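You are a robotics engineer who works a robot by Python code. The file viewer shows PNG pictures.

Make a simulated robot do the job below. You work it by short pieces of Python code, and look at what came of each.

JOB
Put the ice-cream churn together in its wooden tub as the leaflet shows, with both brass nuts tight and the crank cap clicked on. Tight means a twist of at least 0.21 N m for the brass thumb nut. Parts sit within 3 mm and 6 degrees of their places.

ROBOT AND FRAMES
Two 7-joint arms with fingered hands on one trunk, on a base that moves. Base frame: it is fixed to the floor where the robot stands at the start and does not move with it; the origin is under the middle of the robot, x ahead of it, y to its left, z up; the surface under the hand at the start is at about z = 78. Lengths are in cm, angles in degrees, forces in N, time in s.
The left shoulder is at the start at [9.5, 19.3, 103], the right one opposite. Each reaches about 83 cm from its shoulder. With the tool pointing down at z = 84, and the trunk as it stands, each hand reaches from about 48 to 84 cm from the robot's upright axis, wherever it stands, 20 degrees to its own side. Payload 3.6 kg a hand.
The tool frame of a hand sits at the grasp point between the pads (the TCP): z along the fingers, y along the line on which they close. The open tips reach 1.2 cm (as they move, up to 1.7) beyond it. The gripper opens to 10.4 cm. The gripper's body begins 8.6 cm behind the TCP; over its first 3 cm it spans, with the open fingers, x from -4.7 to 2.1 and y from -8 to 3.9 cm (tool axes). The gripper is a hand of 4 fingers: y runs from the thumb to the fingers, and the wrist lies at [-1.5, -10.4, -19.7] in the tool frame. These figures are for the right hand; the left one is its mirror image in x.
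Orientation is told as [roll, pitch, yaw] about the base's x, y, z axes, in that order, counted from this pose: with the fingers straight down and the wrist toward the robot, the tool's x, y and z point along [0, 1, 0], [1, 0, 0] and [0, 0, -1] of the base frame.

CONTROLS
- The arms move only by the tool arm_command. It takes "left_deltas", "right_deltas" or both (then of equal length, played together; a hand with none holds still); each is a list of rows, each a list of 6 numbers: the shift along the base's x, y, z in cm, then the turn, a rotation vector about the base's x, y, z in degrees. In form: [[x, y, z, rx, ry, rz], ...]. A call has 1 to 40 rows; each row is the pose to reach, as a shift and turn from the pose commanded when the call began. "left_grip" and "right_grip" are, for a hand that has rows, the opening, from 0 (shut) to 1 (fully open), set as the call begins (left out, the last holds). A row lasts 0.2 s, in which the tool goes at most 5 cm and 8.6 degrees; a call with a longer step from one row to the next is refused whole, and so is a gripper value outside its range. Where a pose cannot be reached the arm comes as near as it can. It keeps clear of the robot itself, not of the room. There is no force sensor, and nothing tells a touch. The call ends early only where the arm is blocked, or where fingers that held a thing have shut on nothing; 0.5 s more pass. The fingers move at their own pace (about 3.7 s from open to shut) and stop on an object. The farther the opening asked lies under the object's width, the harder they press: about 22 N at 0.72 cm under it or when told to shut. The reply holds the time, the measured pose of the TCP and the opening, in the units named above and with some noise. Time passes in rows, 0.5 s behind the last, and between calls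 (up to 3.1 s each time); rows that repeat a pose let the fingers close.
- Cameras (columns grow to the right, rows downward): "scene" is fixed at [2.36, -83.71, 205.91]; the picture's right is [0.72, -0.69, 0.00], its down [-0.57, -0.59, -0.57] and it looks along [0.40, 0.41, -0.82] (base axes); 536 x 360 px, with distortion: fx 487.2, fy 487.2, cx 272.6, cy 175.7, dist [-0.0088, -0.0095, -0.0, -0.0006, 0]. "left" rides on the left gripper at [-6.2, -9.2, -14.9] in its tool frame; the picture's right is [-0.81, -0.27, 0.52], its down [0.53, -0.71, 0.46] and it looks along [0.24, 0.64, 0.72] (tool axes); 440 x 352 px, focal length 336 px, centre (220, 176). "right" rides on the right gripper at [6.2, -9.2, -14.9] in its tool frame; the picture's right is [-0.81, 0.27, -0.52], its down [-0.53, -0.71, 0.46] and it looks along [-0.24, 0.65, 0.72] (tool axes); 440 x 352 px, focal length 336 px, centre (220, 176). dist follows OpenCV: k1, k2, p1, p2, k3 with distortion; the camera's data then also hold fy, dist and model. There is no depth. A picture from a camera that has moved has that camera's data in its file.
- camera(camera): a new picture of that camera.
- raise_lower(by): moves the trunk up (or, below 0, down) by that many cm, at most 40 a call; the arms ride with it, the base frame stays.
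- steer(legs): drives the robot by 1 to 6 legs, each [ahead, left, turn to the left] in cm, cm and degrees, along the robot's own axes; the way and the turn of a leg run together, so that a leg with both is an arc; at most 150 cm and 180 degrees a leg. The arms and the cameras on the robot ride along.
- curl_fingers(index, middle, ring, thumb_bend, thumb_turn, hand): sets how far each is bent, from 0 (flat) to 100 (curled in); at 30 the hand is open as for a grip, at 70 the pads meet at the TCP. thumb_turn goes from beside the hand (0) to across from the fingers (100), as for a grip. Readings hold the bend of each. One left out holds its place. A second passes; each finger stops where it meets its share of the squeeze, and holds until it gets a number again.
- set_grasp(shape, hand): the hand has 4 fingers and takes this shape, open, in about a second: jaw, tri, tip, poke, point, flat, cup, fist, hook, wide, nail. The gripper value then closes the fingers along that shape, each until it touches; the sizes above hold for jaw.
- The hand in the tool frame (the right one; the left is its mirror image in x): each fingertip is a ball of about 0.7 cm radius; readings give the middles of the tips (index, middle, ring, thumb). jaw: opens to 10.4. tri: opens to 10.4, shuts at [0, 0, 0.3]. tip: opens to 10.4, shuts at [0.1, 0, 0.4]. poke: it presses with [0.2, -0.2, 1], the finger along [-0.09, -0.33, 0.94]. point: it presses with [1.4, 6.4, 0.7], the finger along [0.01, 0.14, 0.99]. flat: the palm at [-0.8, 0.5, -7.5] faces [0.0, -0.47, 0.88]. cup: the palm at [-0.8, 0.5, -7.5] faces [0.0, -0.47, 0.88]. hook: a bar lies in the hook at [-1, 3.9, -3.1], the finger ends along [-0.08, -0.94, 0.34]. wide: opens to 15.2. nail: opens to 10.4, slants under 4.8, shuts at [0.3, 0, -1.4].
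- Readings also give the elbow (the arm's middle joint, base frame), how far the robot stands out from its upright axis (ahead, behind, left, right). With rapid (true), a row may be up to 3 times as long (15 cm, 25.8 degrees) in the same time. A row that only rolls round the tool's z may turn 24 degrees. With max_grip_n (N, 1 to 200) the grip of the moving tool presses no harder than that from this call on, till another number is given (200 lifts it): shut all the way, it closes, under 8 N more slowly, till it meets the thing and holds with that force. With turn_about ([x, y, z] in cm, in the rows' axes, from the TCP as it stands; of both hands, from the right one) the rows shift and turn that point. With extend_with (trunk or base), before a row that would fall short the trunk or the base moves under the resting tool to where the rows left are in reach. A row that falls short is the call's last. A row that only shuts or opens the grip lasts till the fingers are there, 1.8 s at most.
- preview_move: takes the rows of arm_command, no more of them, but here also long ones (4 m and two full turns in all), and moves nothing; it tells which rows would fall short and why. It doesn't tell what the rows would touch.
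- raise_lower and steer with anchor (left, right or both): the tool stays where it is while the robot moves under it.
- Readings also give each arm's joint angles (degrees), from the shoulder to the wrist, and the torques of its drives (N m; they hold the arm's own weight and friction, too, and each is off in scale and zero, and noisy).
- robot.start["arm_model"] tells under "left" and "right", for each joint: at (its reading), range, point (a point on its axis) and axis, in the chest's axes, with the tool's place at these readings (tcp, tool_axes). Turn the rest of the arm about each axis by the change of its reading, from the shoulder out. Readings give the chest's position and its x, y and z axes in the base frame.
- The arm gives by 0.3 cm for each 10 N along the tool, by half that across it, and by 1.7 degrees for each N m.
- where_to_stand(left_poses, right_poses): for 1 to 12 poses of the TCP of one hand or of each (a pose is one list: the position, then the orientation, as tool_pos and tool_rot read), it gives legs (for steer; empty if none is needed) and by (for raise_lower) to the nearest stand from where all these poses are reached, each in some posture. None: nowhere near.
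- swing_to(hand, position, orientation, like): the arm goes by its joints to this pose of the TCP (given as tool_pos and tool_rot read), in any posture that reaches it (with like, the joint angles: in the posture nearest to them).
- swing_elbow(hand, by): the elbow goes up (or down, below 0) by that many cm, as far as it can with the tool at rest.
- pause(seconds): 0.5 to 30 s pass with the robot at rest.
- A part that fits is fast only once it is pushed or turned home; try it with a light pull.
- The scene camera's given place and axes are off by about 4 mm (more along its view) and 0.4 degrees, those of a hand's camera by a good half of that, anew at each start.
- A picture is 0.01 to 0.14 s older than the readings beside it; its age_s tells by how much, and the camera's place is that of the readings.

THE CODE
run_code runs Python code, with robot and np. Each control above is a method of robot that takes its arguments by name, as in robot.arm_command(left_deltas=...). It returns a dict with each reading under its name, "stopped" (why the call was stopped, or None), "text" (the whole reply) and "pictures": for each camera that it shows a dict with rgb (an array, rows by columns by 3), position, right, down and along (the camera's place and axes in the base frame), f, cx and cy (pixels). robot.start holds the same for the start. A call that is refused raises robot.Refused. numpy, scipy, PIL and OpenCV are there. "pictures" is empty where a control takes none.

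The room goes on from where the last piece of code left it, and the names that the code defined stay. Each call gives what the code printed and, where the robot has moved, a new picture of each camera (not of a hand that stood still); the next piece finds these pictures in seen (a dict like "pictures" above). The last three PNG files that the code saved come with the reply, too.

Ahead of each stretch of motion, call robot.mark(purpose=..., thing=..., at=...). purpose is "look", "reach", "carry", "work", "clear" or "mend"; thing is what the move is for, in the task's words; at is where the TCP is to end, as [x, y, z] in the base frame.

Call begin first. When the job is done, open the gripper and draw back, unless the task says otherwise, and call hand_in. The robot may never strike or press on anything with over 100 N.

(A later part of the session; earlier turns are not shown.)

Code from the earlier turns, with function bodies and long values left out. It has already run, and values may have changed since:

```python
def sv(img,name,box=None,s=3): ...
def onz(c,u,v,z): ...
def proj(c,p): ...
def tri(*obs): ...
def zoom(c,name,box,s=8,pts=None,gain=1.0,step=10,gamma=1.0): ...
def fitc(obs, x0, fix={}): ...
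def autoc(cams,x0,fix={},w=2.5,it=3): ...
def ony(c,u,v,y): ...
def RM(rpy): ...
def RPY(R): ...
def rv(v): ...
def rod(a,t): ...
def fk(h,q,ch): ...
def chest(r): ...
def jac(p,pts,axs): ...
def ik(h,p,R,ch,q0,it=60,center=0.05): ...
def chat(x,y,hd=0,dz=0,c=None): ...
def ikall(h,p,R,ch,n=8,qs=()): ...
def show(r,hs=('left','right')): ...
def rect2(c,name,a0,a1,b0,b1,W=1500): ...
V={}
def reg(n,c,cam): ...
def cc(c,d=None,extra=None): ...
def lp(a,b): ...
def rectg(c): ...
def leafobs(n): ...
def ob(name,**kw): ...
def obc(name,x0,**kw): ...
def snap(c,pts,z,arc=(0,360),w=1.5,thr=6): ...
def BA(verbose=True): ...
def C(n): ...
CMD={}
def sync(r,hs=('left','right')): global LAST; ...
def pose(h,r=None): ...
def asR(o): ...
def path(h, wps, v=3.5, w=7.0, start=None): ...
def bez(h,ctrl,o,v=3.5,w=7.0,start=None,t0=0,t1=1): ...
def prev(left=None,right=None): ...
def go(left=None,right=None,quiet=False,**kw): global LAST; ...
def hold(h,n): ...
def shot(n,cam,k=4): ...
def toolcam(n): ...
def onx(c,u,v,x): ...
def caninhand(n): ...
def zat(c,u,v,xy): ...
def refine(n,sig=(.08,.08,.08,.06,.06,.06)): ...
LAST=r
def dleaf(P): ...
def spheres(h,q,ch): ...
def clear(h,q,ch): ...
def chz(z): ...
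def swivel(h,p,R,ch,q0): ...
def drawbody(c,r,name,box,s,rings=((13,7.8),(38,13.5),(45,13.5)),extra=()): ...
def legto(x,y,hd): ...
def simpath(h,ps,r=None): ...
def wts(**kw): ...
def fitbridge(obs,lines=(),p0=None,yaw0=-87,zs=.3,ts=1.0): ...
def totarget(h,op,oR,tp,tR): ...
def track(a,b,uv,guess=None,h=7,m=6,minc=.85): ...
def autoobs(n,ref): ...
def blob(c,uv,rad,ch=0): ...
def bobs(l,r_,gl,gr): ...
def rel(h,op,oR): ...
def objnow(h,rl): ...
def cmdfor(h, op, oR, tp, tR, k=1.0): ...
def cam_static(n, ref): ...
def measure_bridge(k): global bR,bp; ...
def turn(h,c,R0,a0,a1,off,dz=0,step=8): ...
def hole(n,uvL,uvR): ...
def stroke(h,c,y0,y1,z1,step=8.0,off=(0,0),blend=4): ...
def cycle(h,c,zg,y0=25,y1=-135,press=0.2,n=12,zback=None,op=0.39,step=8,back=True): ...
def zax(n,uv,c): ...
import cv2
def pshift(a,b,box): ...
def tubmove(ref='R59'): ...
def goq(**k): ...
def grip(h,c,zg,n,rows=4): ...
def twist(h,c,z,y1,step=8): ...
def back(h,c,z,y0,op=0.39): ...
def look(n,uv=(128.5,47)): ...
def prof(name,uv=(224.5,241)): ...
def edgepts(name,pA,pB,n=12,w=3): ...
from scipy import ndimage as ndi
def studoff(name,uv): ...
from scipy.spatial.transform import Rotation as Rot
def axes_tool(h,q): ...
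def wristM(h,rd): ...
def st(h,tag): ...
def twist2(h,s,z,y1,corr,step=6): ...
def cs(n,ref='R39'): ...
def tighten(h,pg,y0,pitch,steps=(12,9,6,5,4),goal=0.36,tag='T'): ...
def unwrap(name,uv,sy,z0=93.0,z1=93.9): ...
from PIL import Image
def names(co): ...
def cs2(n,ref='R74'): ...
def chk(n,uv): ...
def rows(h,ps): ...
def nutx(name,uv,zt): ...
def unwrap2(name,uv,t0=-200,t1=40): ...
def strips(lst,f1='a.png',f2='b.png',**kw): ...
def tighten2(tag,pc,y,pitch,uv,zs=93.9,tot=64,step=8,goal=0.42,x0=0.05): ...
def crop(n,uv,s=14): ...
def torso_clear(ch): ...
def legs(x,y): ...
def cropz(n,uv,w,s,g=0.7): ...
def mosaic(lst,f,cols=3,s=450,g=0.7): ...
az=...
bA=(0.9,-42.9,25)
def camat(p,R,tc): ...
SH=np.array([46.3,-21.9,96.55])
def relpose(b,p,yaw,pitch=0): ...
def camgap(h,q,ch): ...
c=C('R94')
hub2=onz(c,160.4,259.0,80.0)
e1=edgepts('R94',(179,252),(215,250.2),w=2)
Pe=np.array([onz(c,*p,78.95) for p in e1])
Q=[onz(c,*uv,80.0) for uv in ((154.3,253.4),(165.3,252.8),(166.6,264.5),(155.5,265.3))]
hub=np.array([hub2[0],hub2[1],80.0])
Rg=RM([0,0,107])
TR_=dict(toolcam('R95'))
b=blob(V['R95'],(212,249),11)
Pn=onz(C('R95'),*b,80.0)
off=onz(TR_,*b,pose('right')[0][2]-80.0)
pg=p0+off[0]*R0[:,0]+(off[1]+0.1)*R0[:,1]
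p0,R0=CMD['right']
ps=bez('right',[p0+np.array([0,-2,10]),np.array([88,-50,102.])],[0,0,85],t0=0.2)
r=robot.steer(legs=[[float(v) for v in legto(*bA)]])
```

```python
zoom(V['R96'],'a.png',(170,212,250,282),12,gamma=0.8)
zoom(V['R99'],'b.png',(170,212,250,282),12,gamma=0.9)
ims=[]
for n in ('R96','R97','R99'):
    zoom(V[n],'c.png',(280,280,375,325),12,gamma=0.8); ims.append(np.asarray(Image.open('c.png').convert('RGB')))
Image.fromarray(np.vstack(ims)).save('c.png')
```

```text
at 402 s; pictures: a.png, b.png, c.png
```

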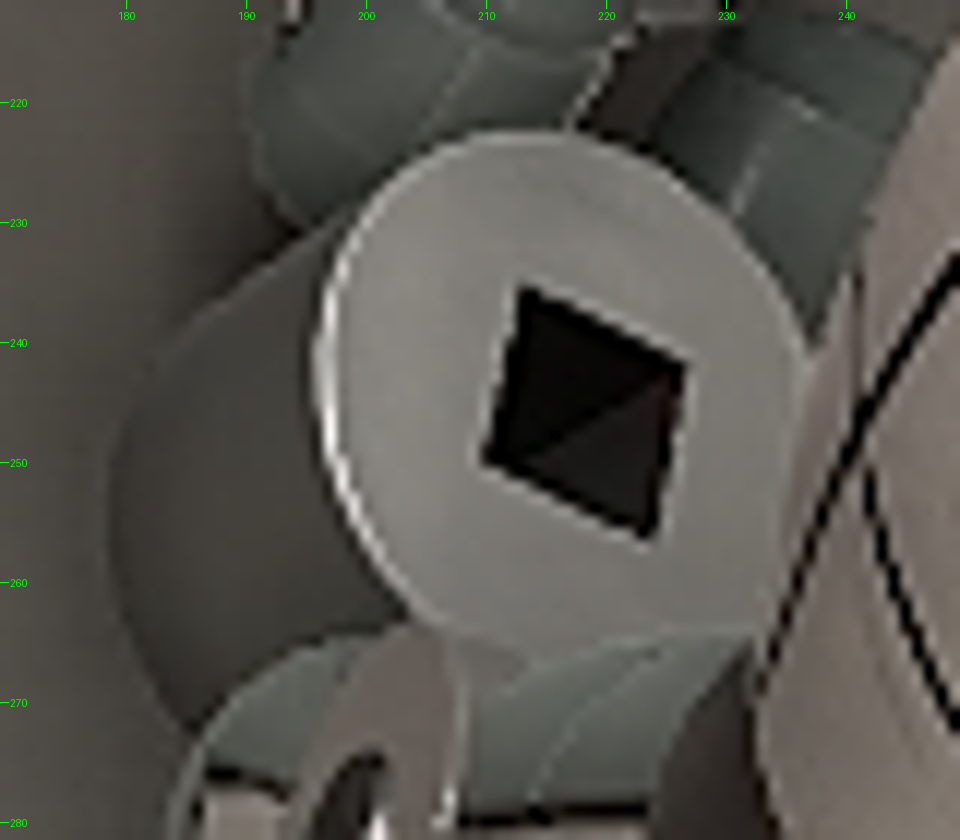

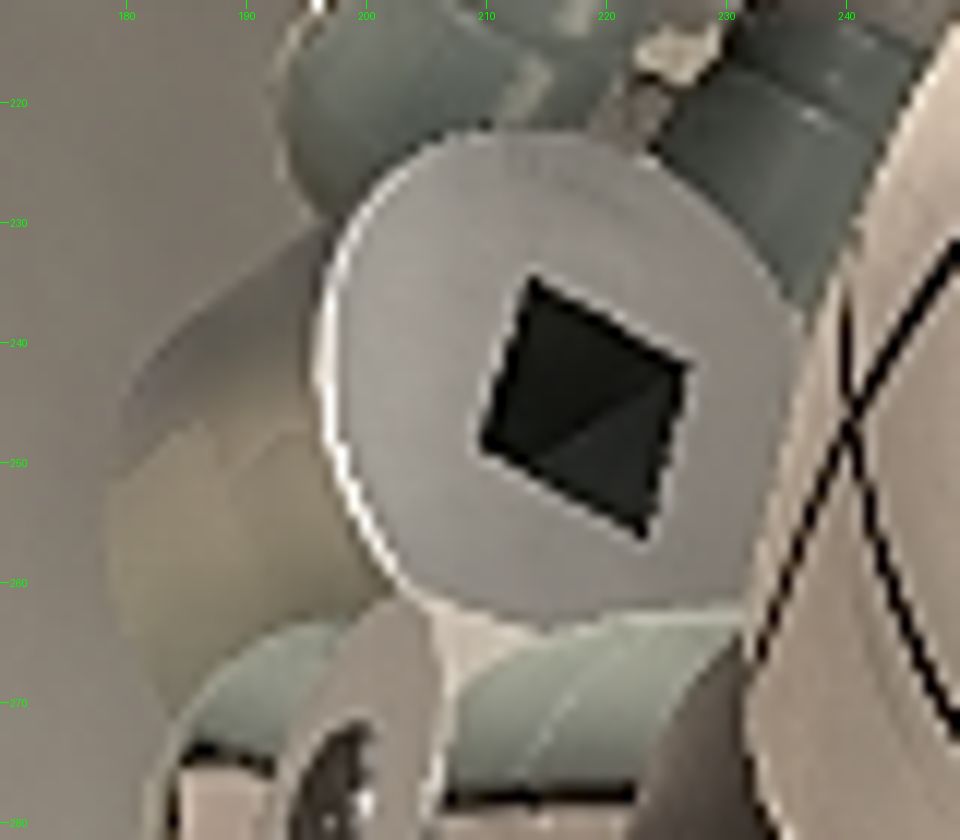

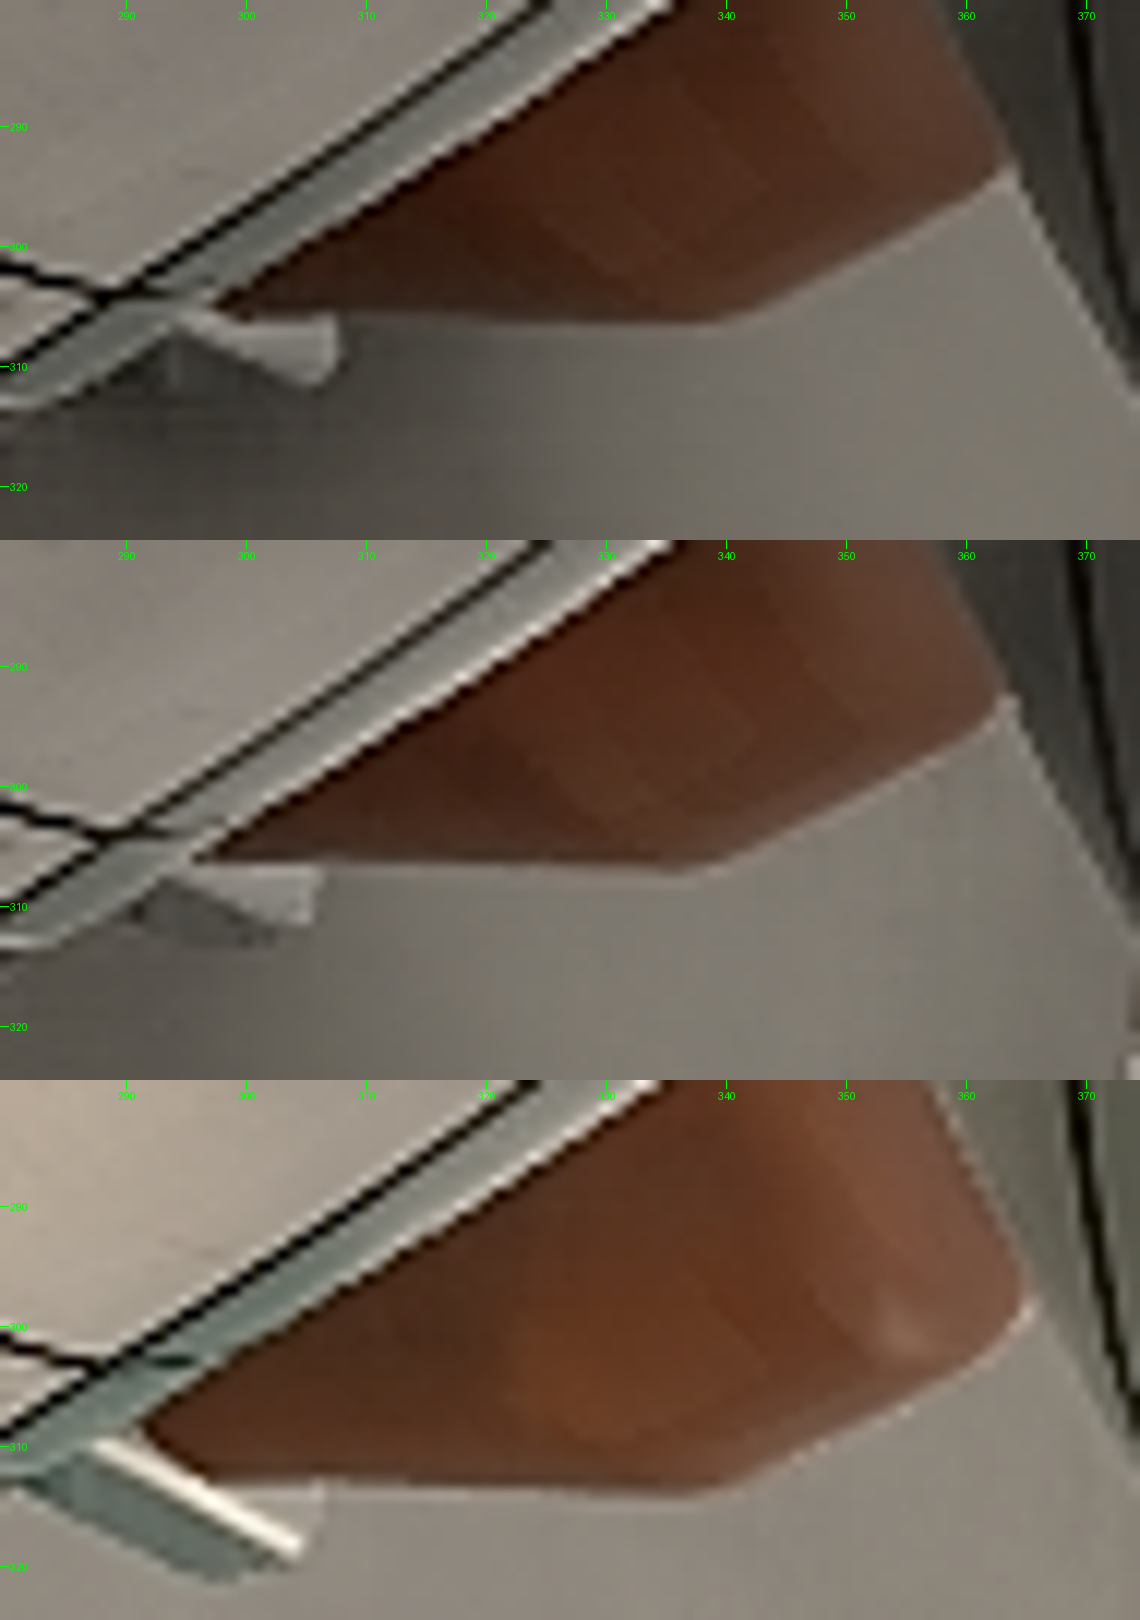

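```python
from scipy.optimize import least_squares
zt=-0.45
F96=[(212.5,235.0),(226.9,241.6),(224.0,256.8),(209.4,250.0),(178.4,254.5),(306.9,312),(340.2,306.3)]
Z96=[zt]*4+[zt+1.95,zt+1.05,zt-1.6]
M96=np.array([onz(TR_,*uv,z) for uv,z in zip(F96,Z96)]); h96=M96[:4].mean(0); print(M96.round(2),h96)
print('hole',[np.linalg.norm(M96[i]-M96[(i+1)%4]).round(3) for i in range(4)])
d=(M96[1]-M96[0])+(M96[2]-M96[3]); d2=(M96[3]-M96[0])+(M96[2]-M96[1]); print('arm dir in tool',np.degrees(np.arctan2(d[1],-d[0])),np.degrees(np.arctan2(-d2[0],-d2[1])))
def fitcr(F,w=None):
    def res(x):
        R=Rot.from_rotvec(np.radians(x[3:])).as_matrix(); P=(M96-h96)@R.T+h96+x[:3]
        e=np.array([proj(TR_,p)-np.array(f) if f is not None else (0,0) for p,f in zip(P,F)]); e[4,1]*=0.2
        return np.r_[e.ravel()/0.3,x[2]/0.03,x[3]/1.0]
    s=least_squares(res,np.zeros(6)); print('fit',s.x.round(2),'rms',np.sqrt(np.mean(s.fun**2)).round(2)); return s.x
x99=fitcr([(213.5,234.2),(227.3,241.8),(223.4,256.9),(209.2,248.9),(178.2,254.5),(304.3,319.6),(339,314.2)])
# crank frame in tool frame at R96: world level, arm azimuth 18.3
R96=pose('right',V['R96']['read'])[1]
def crank_in_tool(x): return h96+x[:3], Rot.from_rotvec(np.radians(x[3:])).as_matrix()@R96.T@rv([0,0,18.3])
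hp,hR=crank_in_tool(x99); print(R96.T@rv([0,0,18.3])@[1,0,0])
Rt_=rv([0,0,-65.2])@hR.T; print(RPY(Rt_))
cL=C('L99'); print(onz(cL,282,224.7,93.92),onz(cL,314.2,76.8,93.9),onz(cL,284.3,114.3,97.75))
pt=np.array([SH[0],SH[1],100.8])-Rt_@hp
p0,R0=CMD['right']
ps=bez('right',[np.array([54,-45,106.]),pt+np.array([0,-1,7]),pt],Rt_,t1=0.85)
print(np.array([np.r_[p,RPY(R)[2]] for p,R in ps]).round(1)); print(np.round(simpath('right',ps),1)[:,4:].T,prev(right=ps).split('\n')[0])
```

```text
[[ 0.48  0.09 -0.45]
 [-0.4   0.2  -0.45]
 [-0.5  -0.66 -0.45]
 [ 0.37 -0.75 -0.45]
 [ 1.19 -0.81  1.5 ]
 [-7.03 -0.43  0.6 ]
 [-6.86 -0.65 -2.05]] [-0.01 -0.28 -0.45]
hole [np.float64(0.886), np.float64(0.863), np.float64(0.872), np.float64(0.844)]
arm dir in tool 6.222476290324007 6.89960488052789
fit [ 0.01  0.01 -0.02  0.56  0.72  3.72] rms 0.71
[-1.    0.02  0.  ]
[-0.76 -0.84 27.12]
[ 41.91 -12.74  93.92] [ 50.46 -30.88  93.9 ] [ 46.27 -21.93  97.75]
[[ 61.5 -58.9 102.4  82.6]
 [ 60.  -56.  103.1  77.3]
 [ 58.6 -53.  103.7  72.1]
 [ 57.2 -50.  104.2  66.8]
 [ 55.9 -46.9 104.6  61.5]
 [ 54.6 -43.8 104.9  56.3]
 [ 53.3 -40.7 105.2  51. ]
 [ 52.  -37.6 105.3  45.8]
 [ 50.8 -34.4 105.3  40.5]
 [ 49.7 -31.3 105.1  35.3]
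 [ 48.5 -28.1 104.6  30. ]
 [ 47.5 -25.1 103.7  27.1]
 [ 46.7 -22.4 101.9  27.1]
 [ 46.5 -21.8 100.3  27.1]]
[[ 26.8  31.9  35.5  36.9  31.3  26.9  23.7  21.8  21.2  18.4  14.3  12.3  12.9  13.8]
 [ 37.   36.5  36.5  37.1  38.2  39.8  41.5  43.4  45.   46.2  46.9  47.1  47.   47. ]
 [-80.2 -80.6 -80.6 -80.1 -79.  -77.3 -75.  -72.  -68.5 -64.7 -60.7 -57.1 -54.6 -54.1]
 [111.5 111.7 111.8 111.8 111.8 111.8 112.  112.3 112.8 113.3 113.9 114.  113.2 112.4]
 [ 16.4  15.7  15.5  15.8  16.5  17.4  18.2  19.   19.7  20.3  20.8  21.   20.7  20. ]
 [ 40.9  42.8  43.9  45.1  46.2  47.3  48.4  49.6  50.7  51.5  52.3  53.1  53.7  53.8]] every row is in reach
at 402 s; pictures: scene
```

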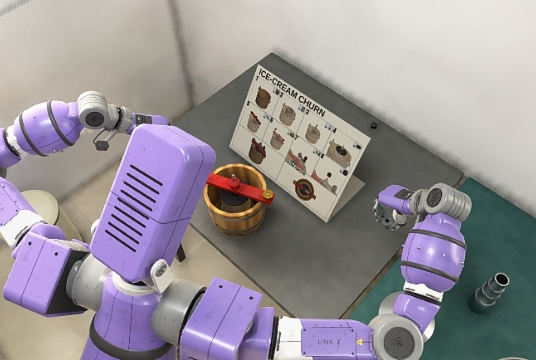

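```python
def crank_in_tool(x): return h96+x[:3], Rot.from_rotvec(np.radians(x[3:])).as_matrix()@R96.T@rv([0,0,22.9])
hp,hR=crank_in_tool(x99)
Rt_=rv([0,0,-65.2])@hR.T; print(RPY(Rt_))
SH=np.array([46.28,-21.92,96.55])
pt=np.array([SH[0],SH[1],100.7])-Rt_@hp
ps=bez('right',[np.array([54,-45,106.]),pt+np.array([0,-1,7]),pt],Rt_,t1=0.85)
print(prev(right=ps+[(pt-[0,0,4.2],Rt_)]).split('\n')[0])
robot.mark(purpose="carry",thing="crank",at=[round(float(v),2) for v in pt-[0,0,4.2]])
go(right=ps)
shot('L100','left');shot('R100','right')
zoom(V['R100'],'a.png',(150,205,380,335),6,gamma=0.9)
zoom(V['L100'],'b.png',(220,0,340,160),7,gamma=0.9)
```

```text
[-0.76 -0.84 22.52]
every row is in reach
t 405.4 stopped None base [0.97, -42.68, 24.8] chest [6.14, -40.36, 113.44] [0.776, 0.3588, -0.5187]
  right [46.56, -22.04, 100.12] [-0.8, -1.2, 22.4] open 1.38 q [124.6, 24.4, -79.8, 114.8, 58.9, -100.1, 86.7] 
     tq [14.12, 0.04, 7.62, 0.18, -0.78, 0.17, 0.08] elbow [47.03, -53.8, 114.55] 
     tips [[0.81, 1.19, 0.5], [-0.96, 1.3, 0.45], [-2.47, -0.38, -6.56], [0.01, -2.11, 0.29]] [65.0, 66.0, 100.0, 60.0, 100.0]
  err right [ 0.02 -0.22 -0.11] [ 0.1  -0.35 -0.12] open 1.38
at 405 s; pictures: scene, right, a.png, b.png
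```

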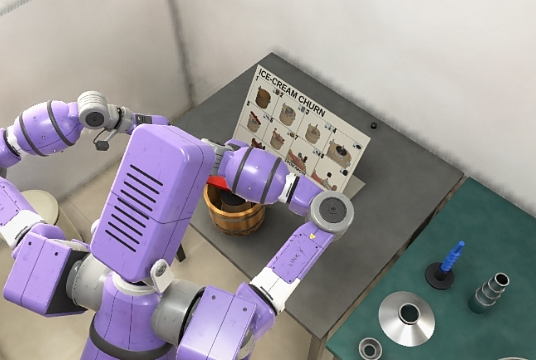

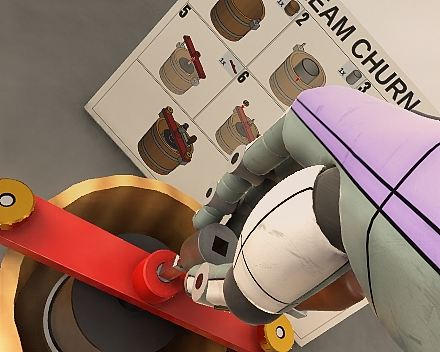

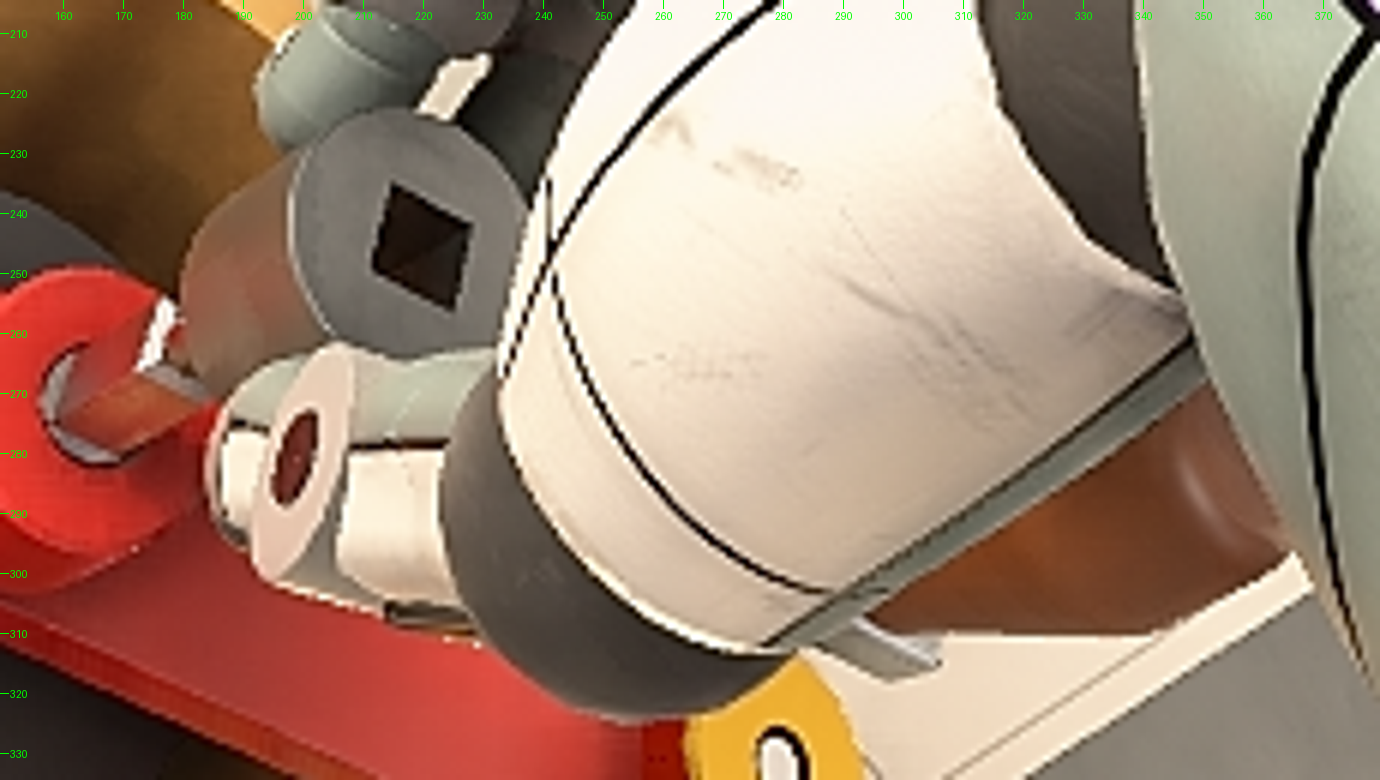

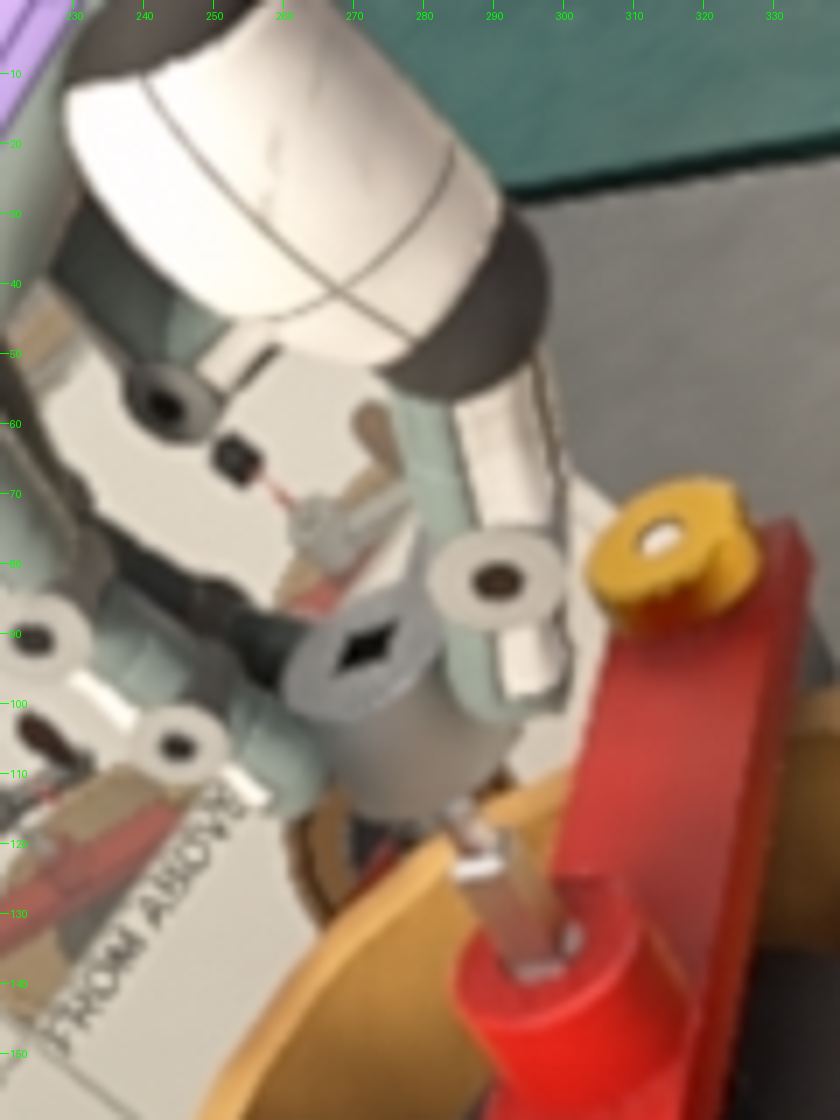

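```python
zoom(V['R100'],'a.png',(150,228,235,288),16,gamma=0.9)
zoom(V['R100'],'c.png',(280,285,375,330),12,gamma=0.8)
zoom(V['L100'],'b.png',(255,80,310,145),14,gamma=0.9)
print(blob(V['R100'],(219.7,245.6),13),blob(V['L100'],(271.6,92),7))
```

```text
[219.82 245.86] [271.76  92.08]
at 405 s; pictures: a.png, c.png, b.png
```

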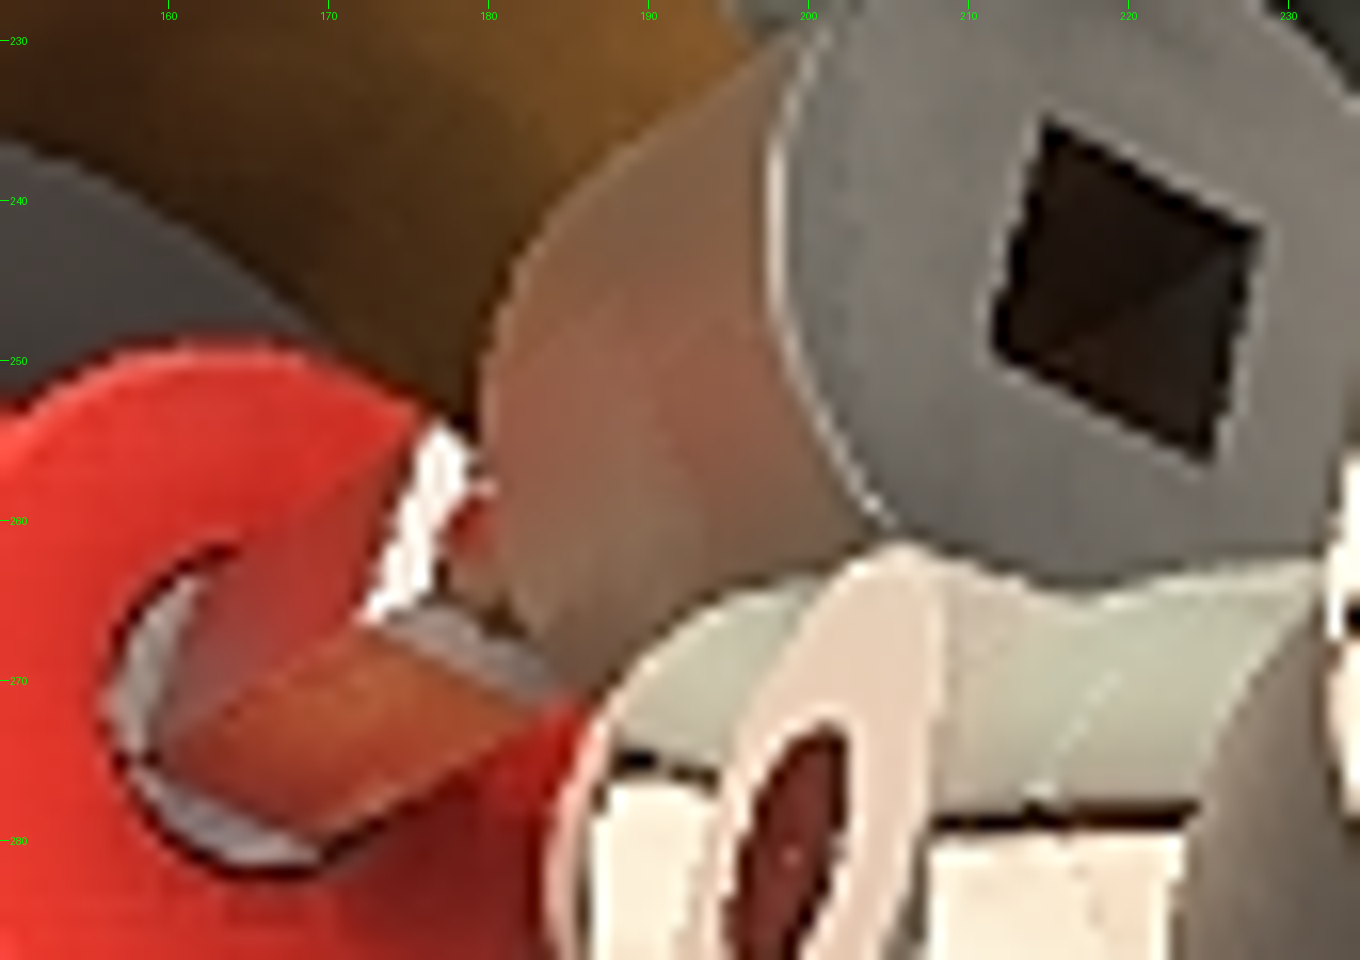

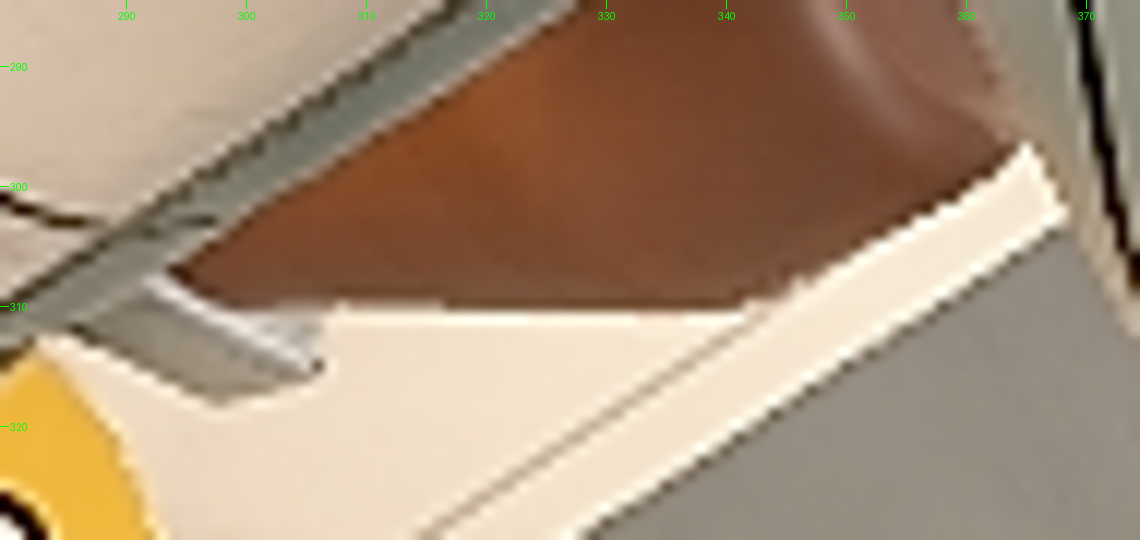

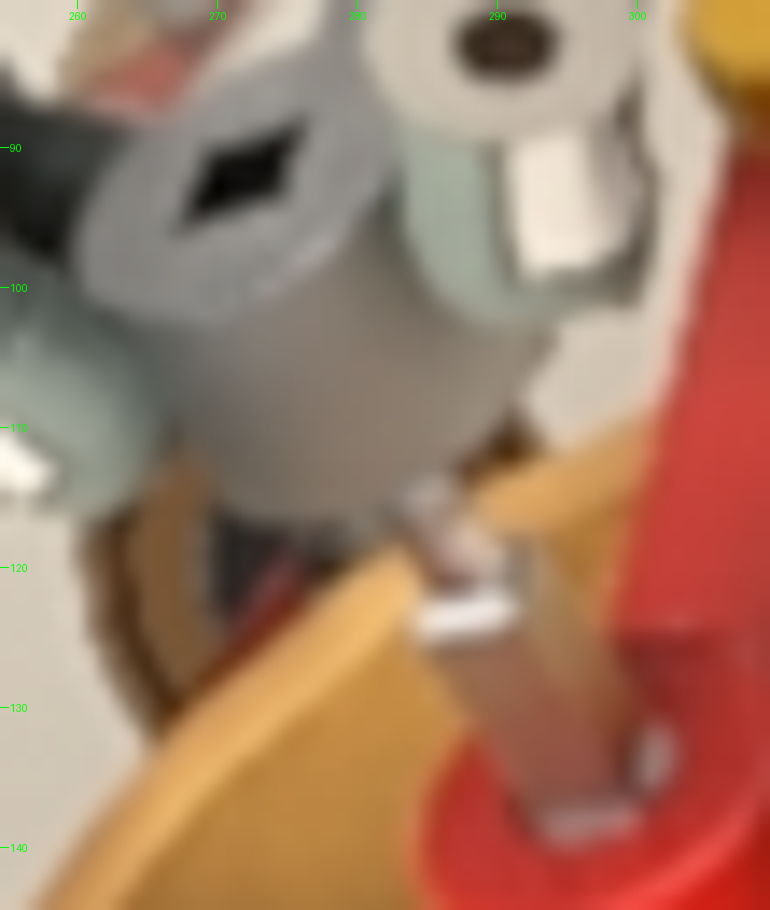

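```python
cR_=C('R100'); cL=C('L100')
F=[(214.7,234.6),(228.7,241.9),(225.0,256.7),(211.0,249.3),(179.6,253.8),(306.3,315.6),(340.8,310.2)]
x100=fitcr(F); hp,hR=crank_in_tool(x100); p,R=pose('right'); print('hub top',p+R@hp,'crank rpy',Rot.from_matrix(R@hR).as_euler('xyz',degrees=True),'axis',R@hR@[0,0,1])
sq=[(176.4,253.7),(171.9,266.3),(183.2,272.1)]
S=[onz(cR_,*uv,96.55) for uv in sq]; Sc=(S[0]+S[2])/2
print('square',Sc,np.linalg.norm(S[0]-S[1]),np.linalg.norm(S[2]-S[1]),az(S[0]-S[1]),az(S[2]-S[1]),az(S[2]-S[0])+45, 'B',S[1],onz(cR_,159.2,275.0,94.55))
for zt_ in (100.5,100.6,100.7):
    Hh=[onz(cR_,*uv,zt_) for uv in F[:4]]
    print(zt_,'R: shaft-hole',(Sc-np.mean(Hh,0)).round(2),az(Hh[1]-Hh[0]+Hh[2]-Hh[3]),az(Hh[0]-Hh[3]+Hh[1]-Hh[2]),' L:',(onz(cL,288.7,120.9,96.55)-onz(cL,271.76,92.08,zt_)).round(2),(onz(cL,284.7,114.6,97.75)-onz(cL,271.76,92.08,zt_)).round(2))
print(tri((cR_,*np.mean(F[:4],0)),(cL,271.76,92.08)),tri((cR_,171.9,266.3),(cL,291.6,123.4)))
print('studs R',onz(cR_,6.8,199.8,93.92),onz(cR_,279.3,332,93.9),az(onz(cR_,279.3,332,93.9)-onz(cR_,6.8,199.8,93.92)))
```

```text
fit [-0.07  0.05 -0.02  0.32  0.61  1.85] rms 0.63
hub top [ 46.36 -22.2  100.59] crank rpy [  0.57  -0.22 -63.45] axis [-0.01 -0.    1.  ]
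square [ 46.38 -21.91  96.55] 0.8410569284855955 0.7838591188476844 24.7 -65.7 -67.5 B [ 45.84 -21.73  96.55] [ 45.89 -21.78  94.55]
100.5 R: shaft-hole [-0.1   0.37 -3.95] -64.0 25.5  L: [ 0.09  0.1  -3.95] [-0.23  0.29 -2.75]
100.6 R: shaft-hole [-0.03  0.35 -4.05] -64.0 25.5  L: [ 0.23  0.01 -4.05] [-0.09  0.21 -2.85]
100.7 R: shaft-hole [ 0.05  0.33 -4.15] -64.0 25.5  L: [ 0.36 -0.08 -4.15] [ 0.05  0.12 -2.95]
(array([ 46.57, -22.31, 100.37]), [0.01, 0.01]) (array([ 45.73, -21.72,  96.72]), [0.02, 0.02])
studs R [ 42.06 -12.77  93.92] [ 50.58 -31.02  93.9 ] -65.0
at 405 s; pictures: none, as the robot has not moved
```

```python
p0,R0=CMD['right']
R1=rv([-0.4,0.2,-1.4])@R0; p1=p0+np.array([-0.05,0.28,-0.55])
goq(right=[(p0+(p1-p0)*np.array([0.7,0.7,0.4]),rv([-0.2,0.1,-0.7])@R0),(p1,R1)]); st('right','low')
shot('L101','left');shot('R101','right')
print(blob(V['R101'],(219.7,245.6),13),blob(V['L101'],(273,96),7))
zoom(V['R101'],'a.png',(150,228,235,288),16,gamma=0.9)
zoom(V['R101'],'c.png',(280,285,375,330),12,gamma=0.8)
zoom(V['L101'],'b.png',(255,80,310,145),14,gamma=0.9)
```

```text
low yaw 21 p [ 46.58 -21.5   99.51] perr [ 0.09  0.04 -0.17] yawerr -0.13 M [-0.75  0.05  0.11] along 0.07 tq [14.3, -0.92, 7.37, 0.11] open 1.38
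[219.88 245.89] [271.88  99.68]
at 406 s; pictures: scene, right, a.png, c.png, b.png
```

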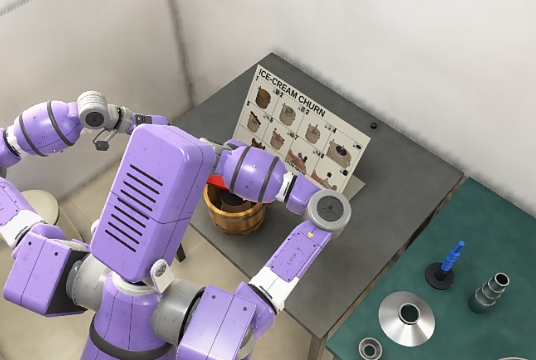

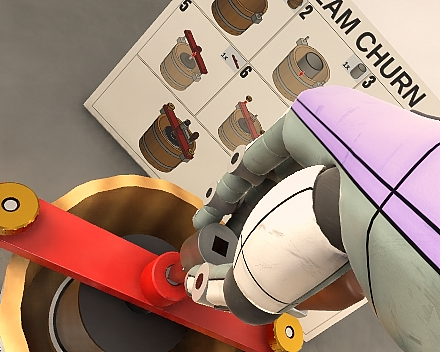

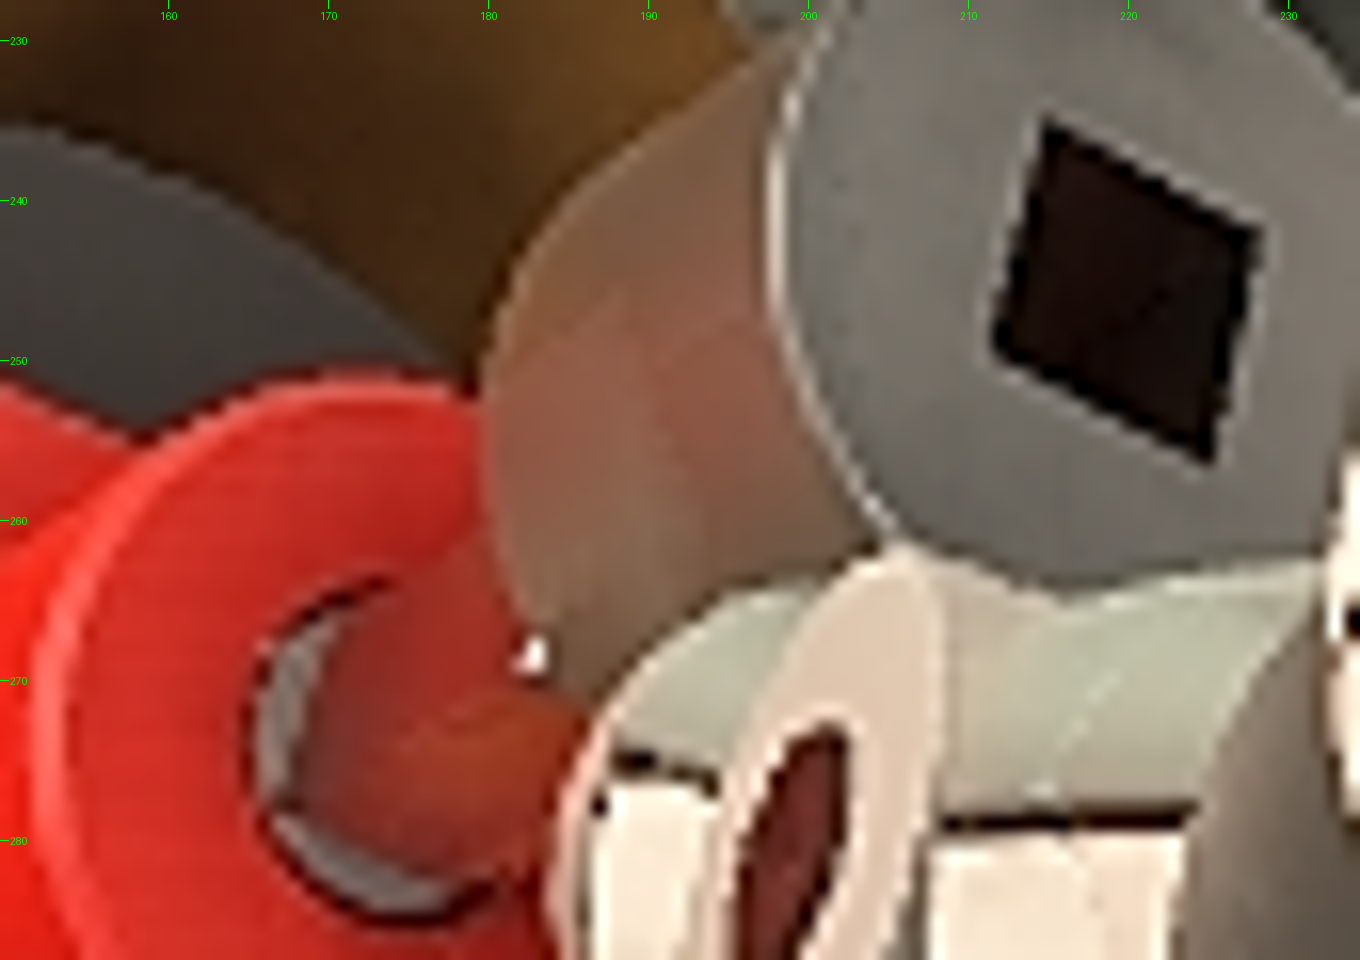

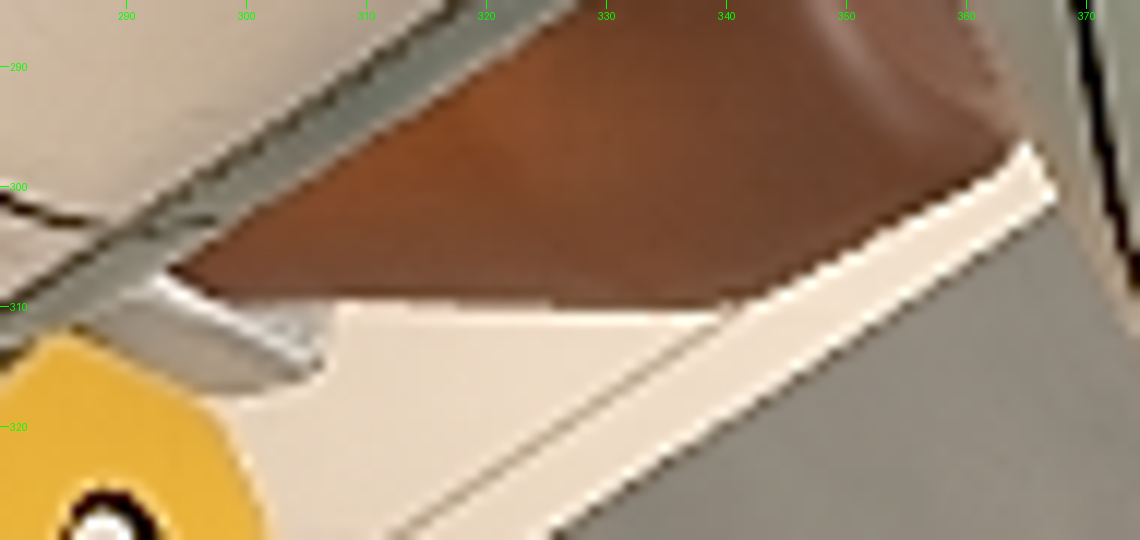

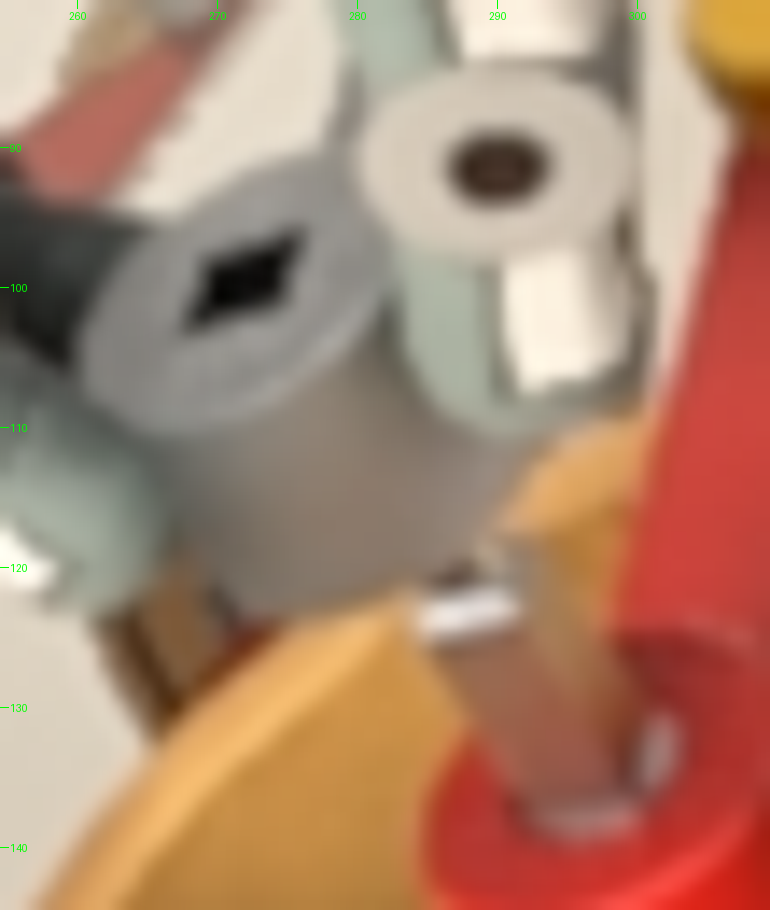

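```python
def studpx(name,uv):
    im=np.asarray(V[name]['rgb'],np.float32); uv=np.array(uv,float)
    for it in range(3):
        p=cv2.resize(cv2.getRectSubPix(im,(21,21),(float(uv[0]),float(uv[1]))),None,fx=8,fy=8,interpolation=cv2.INTER_LINEAR)[...,2]
        yy,xx=np.mgrid[:168,:168]; m=(p>0.55*np.percentile(p,92))&((xx-83.5)**2+(yy-83.5)**2<80**2)
        l,n=ndi.label(m); m=l==(1+np.argmax(ndi.sum(m,l,range(1,n+1))))
        uv=uv+(np.array([xx[m].mean(),yy[m].mean()])-83.5)/8
    return uv
mid=np.array([46.28,-21.85,93.91]); ud=np.array([np.cos(np.radians(-65)),np.sin(np.radians(-65)),0])
sLm,sRm=mid-10.03*ud,mid+10.03*ud
def handpose(name):
    p,R=pose('right',V[name]['read']); c=camat(p,R,TR_)
    a=studpx(name,proj(c,sLm)); b=studpx(name,proj(c,sRm))
    def res(x):
        c=camat(p+x[:3],rv([0,0,x[3]])@R,TR_); return np.r_[proj(c,sLm)-a,proj(c,sRm)-b]
    x=least_squares(res,np.zeros(4)).x
    return p+x[:3],rv([0,0,x[3]])@R,x,a,b
for n,B,Bb,hl in (('R100',(171.9,266.3),(159.2,275.0),(271.76,92.08)),('R101',(181.4,269.2),(168.2,277.6),(271.88,99.68))):
    p,R,x,a,b=handpose(n); c=camat(p,R,TR_)
    print(n,p.round(2),x.round(2),a.round(1),b.round(1),'B',onz(c,*B,96.55).round(2),onz(c,*Bb,94.55).round(2),'hub',(p+R@hp).round(2))
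    if n=='R100': print('  sq centre',((onz(c,176.4,253.7,96.55)+onz(c,183.2,272.1,96.55))/2).round(2))
# left camera re-registered on studs
def leftcam(name):
    c0=C('L99'); a=studpx(name,(282,224.7)); 
    im=np.asarray(V[name]['rgb'],np.float32); p=im[70:84,307:322,2]; m=np.clip(p-0.5*p.max(),0,None); yy,xx=np.mgrid[70:84,307:322]; m[(xx-314)**2+(yy-77)**2>25]=0
    b=np.array([(m*xx).sum(),(m*yy).sum()])/m.sum()
    def mk(x):
        c=dict(c0); Rz=rv([0,0,x[3]]); c['position']=mid+Rz@(np.array(c0['position'])-mid)+x[:3]
        for k in ('right','down','along'): c[k]=Rz@np.array(c0[k])
        return c
    x=least_squares(lambda x:np.r_[proj(mk(x),sLm)-a,proj(mk(x),sRm)-b,x[:3]*1.0,x[3]*0.5],np.zeros(4)).x
    return mk(x),x,a,b
for n,hl,rn in (('L100',(271.76,92.08),'R100'),('L101',(271.88,99.68),'R101')):
    c,x,a,b=leftcam(n); p,R,*_=handpose(rn); z=(p+R@hp)[2]
    print(n,x.round(2),a.round(1),b.round(1),'hub',onz(c,*hl,z).round(2),'sq',onz(c,288.4,121.3,96.55).round(2),'pin',onz(c,284.7,114.6,97.75).round(2),tri((c,*hl),(camat(p,R,TR_),219.85,245.65)))
```

```text
R100 [ 46.62 -22.08 100.06] [ 0.06 -0.04 -0.06 -0.35] [  5.1 200. ] [279.3 332. ] B [ 45.83 -21.71  96.55] [ 45.89 -21.76  94.55] hub [ 46.43 -22.25 100.52]
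  sq centre [ 46.37 -21.89  96.55]
R101 [ 46.57 -21.62  99.55] [-0.01 -0.12  0.04 -0.19] [ 10.2 204.6] [288.5 331.8] B [ 45.82 -21.69  96.55] [ 45.9  -21.75  94.55] hub [ 46.38 -21.78 100.02]
L100 [ 0.05 -0.06 -0.03 -0.05] [281.1 224.6] [313.9  76.6] hub [ 46.4  -22.21 100.52] sq [ 46.53 -22.08  96.55] pin [ 46.21 -21.93  97.75] (array([ 46.46, -22.25, 100.47]), [0.01, 0.01])
L101 [ 0.05 -0.03 -0.02 -0.02] [281.3 224.4] [314.1  76.4] hub [ 46.35 -21.71 100.02] sq [ 46.54 -22.05  96.55] pin [ 46.22 -21.91  97.75] (array([ 46.45, -21.79,  99.93]), [0.02, 0.02])
at 406 s; pictures: none, as the robot has not moved
```

```python
SHc=np.array([46.38,-21.92])
def hubnow(n):
    shot('R%d'%n,'right'); shot('L%d'%n,'left',2)
    p,R,x,a,b=handpose('R%d'%n); bh=blob(V['R%d'%n],(219.8,245.8),13)
    hpt=onz(TR_,bh[0],bh[1]-0.22,hp[2]); P=p+R@hpt
    print(n,'hub',P.round(2),'off',(SHc-P[:2]).round(2),'holepx',bh.round(1),'yaw',RPY(R)[2].round(1),'crank yaw',Rot.from_matrix(R@hR).as_euler('xyz',degrees=True).round(1))
    return P
p0,R0=CMD['right']
goq(right=[(p0+np.array([0,-0.13,-0.1]),R0)]); st('right','low'); P=hubnow(102)
if np.linalg.norm(SHc-P[:2])<0.1:
    p0,R0=CMD['right']; d=np.r_[SHc-P[:2],0]*0.7
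    goq(right=[(p0+d+np.array([0,0,z]),R0) for z in (-0.1,-0.3,-0.6,-0.9,-1.15)]); st('right','low'); P=hubnow(103); n=103
else: n=102
zoom(V['R%d'%n],'a.png',(150,205,380,335),6,gamma=0.9)
zoom(V['L%d'%n],'b.png',(255,80,310,145),12,gamma=0.9)
```

```text
low yaw 21 p [ 46.43 -21.79  99.35] perr [-0.06 -0.12 -0.23] yawerr -0.13 M [-0.75  0.14 -0.05] along -0.02 tq [14.5, -0.11, 7.54, 0.17] open 1.38
102 hub [ 46.37 -21.93  99.88] off [0.01 0.01] holepx [219.9 245.9] yaw 20.9 crank yaw [  0.2  -0.2 -65. ]
low yaw 21 p [ 46.44 -21.68  98.37] perr [-0.05 -0.02 -0.06] yawerr -0.13 M [-0.77  0.15  0.03] along 0.04 tq [14.56, -0.45, 7.53, 0.3] open 1.38
103 hub [ 46.3  -21.81  98.83] off [ 0.08 -0.11] holepx [220.  245.9] yaw 20.9 crank yaw [  0.2  -0.2 -65. ]
at 408 s; pictures: scene, right, a.png, b.png
```

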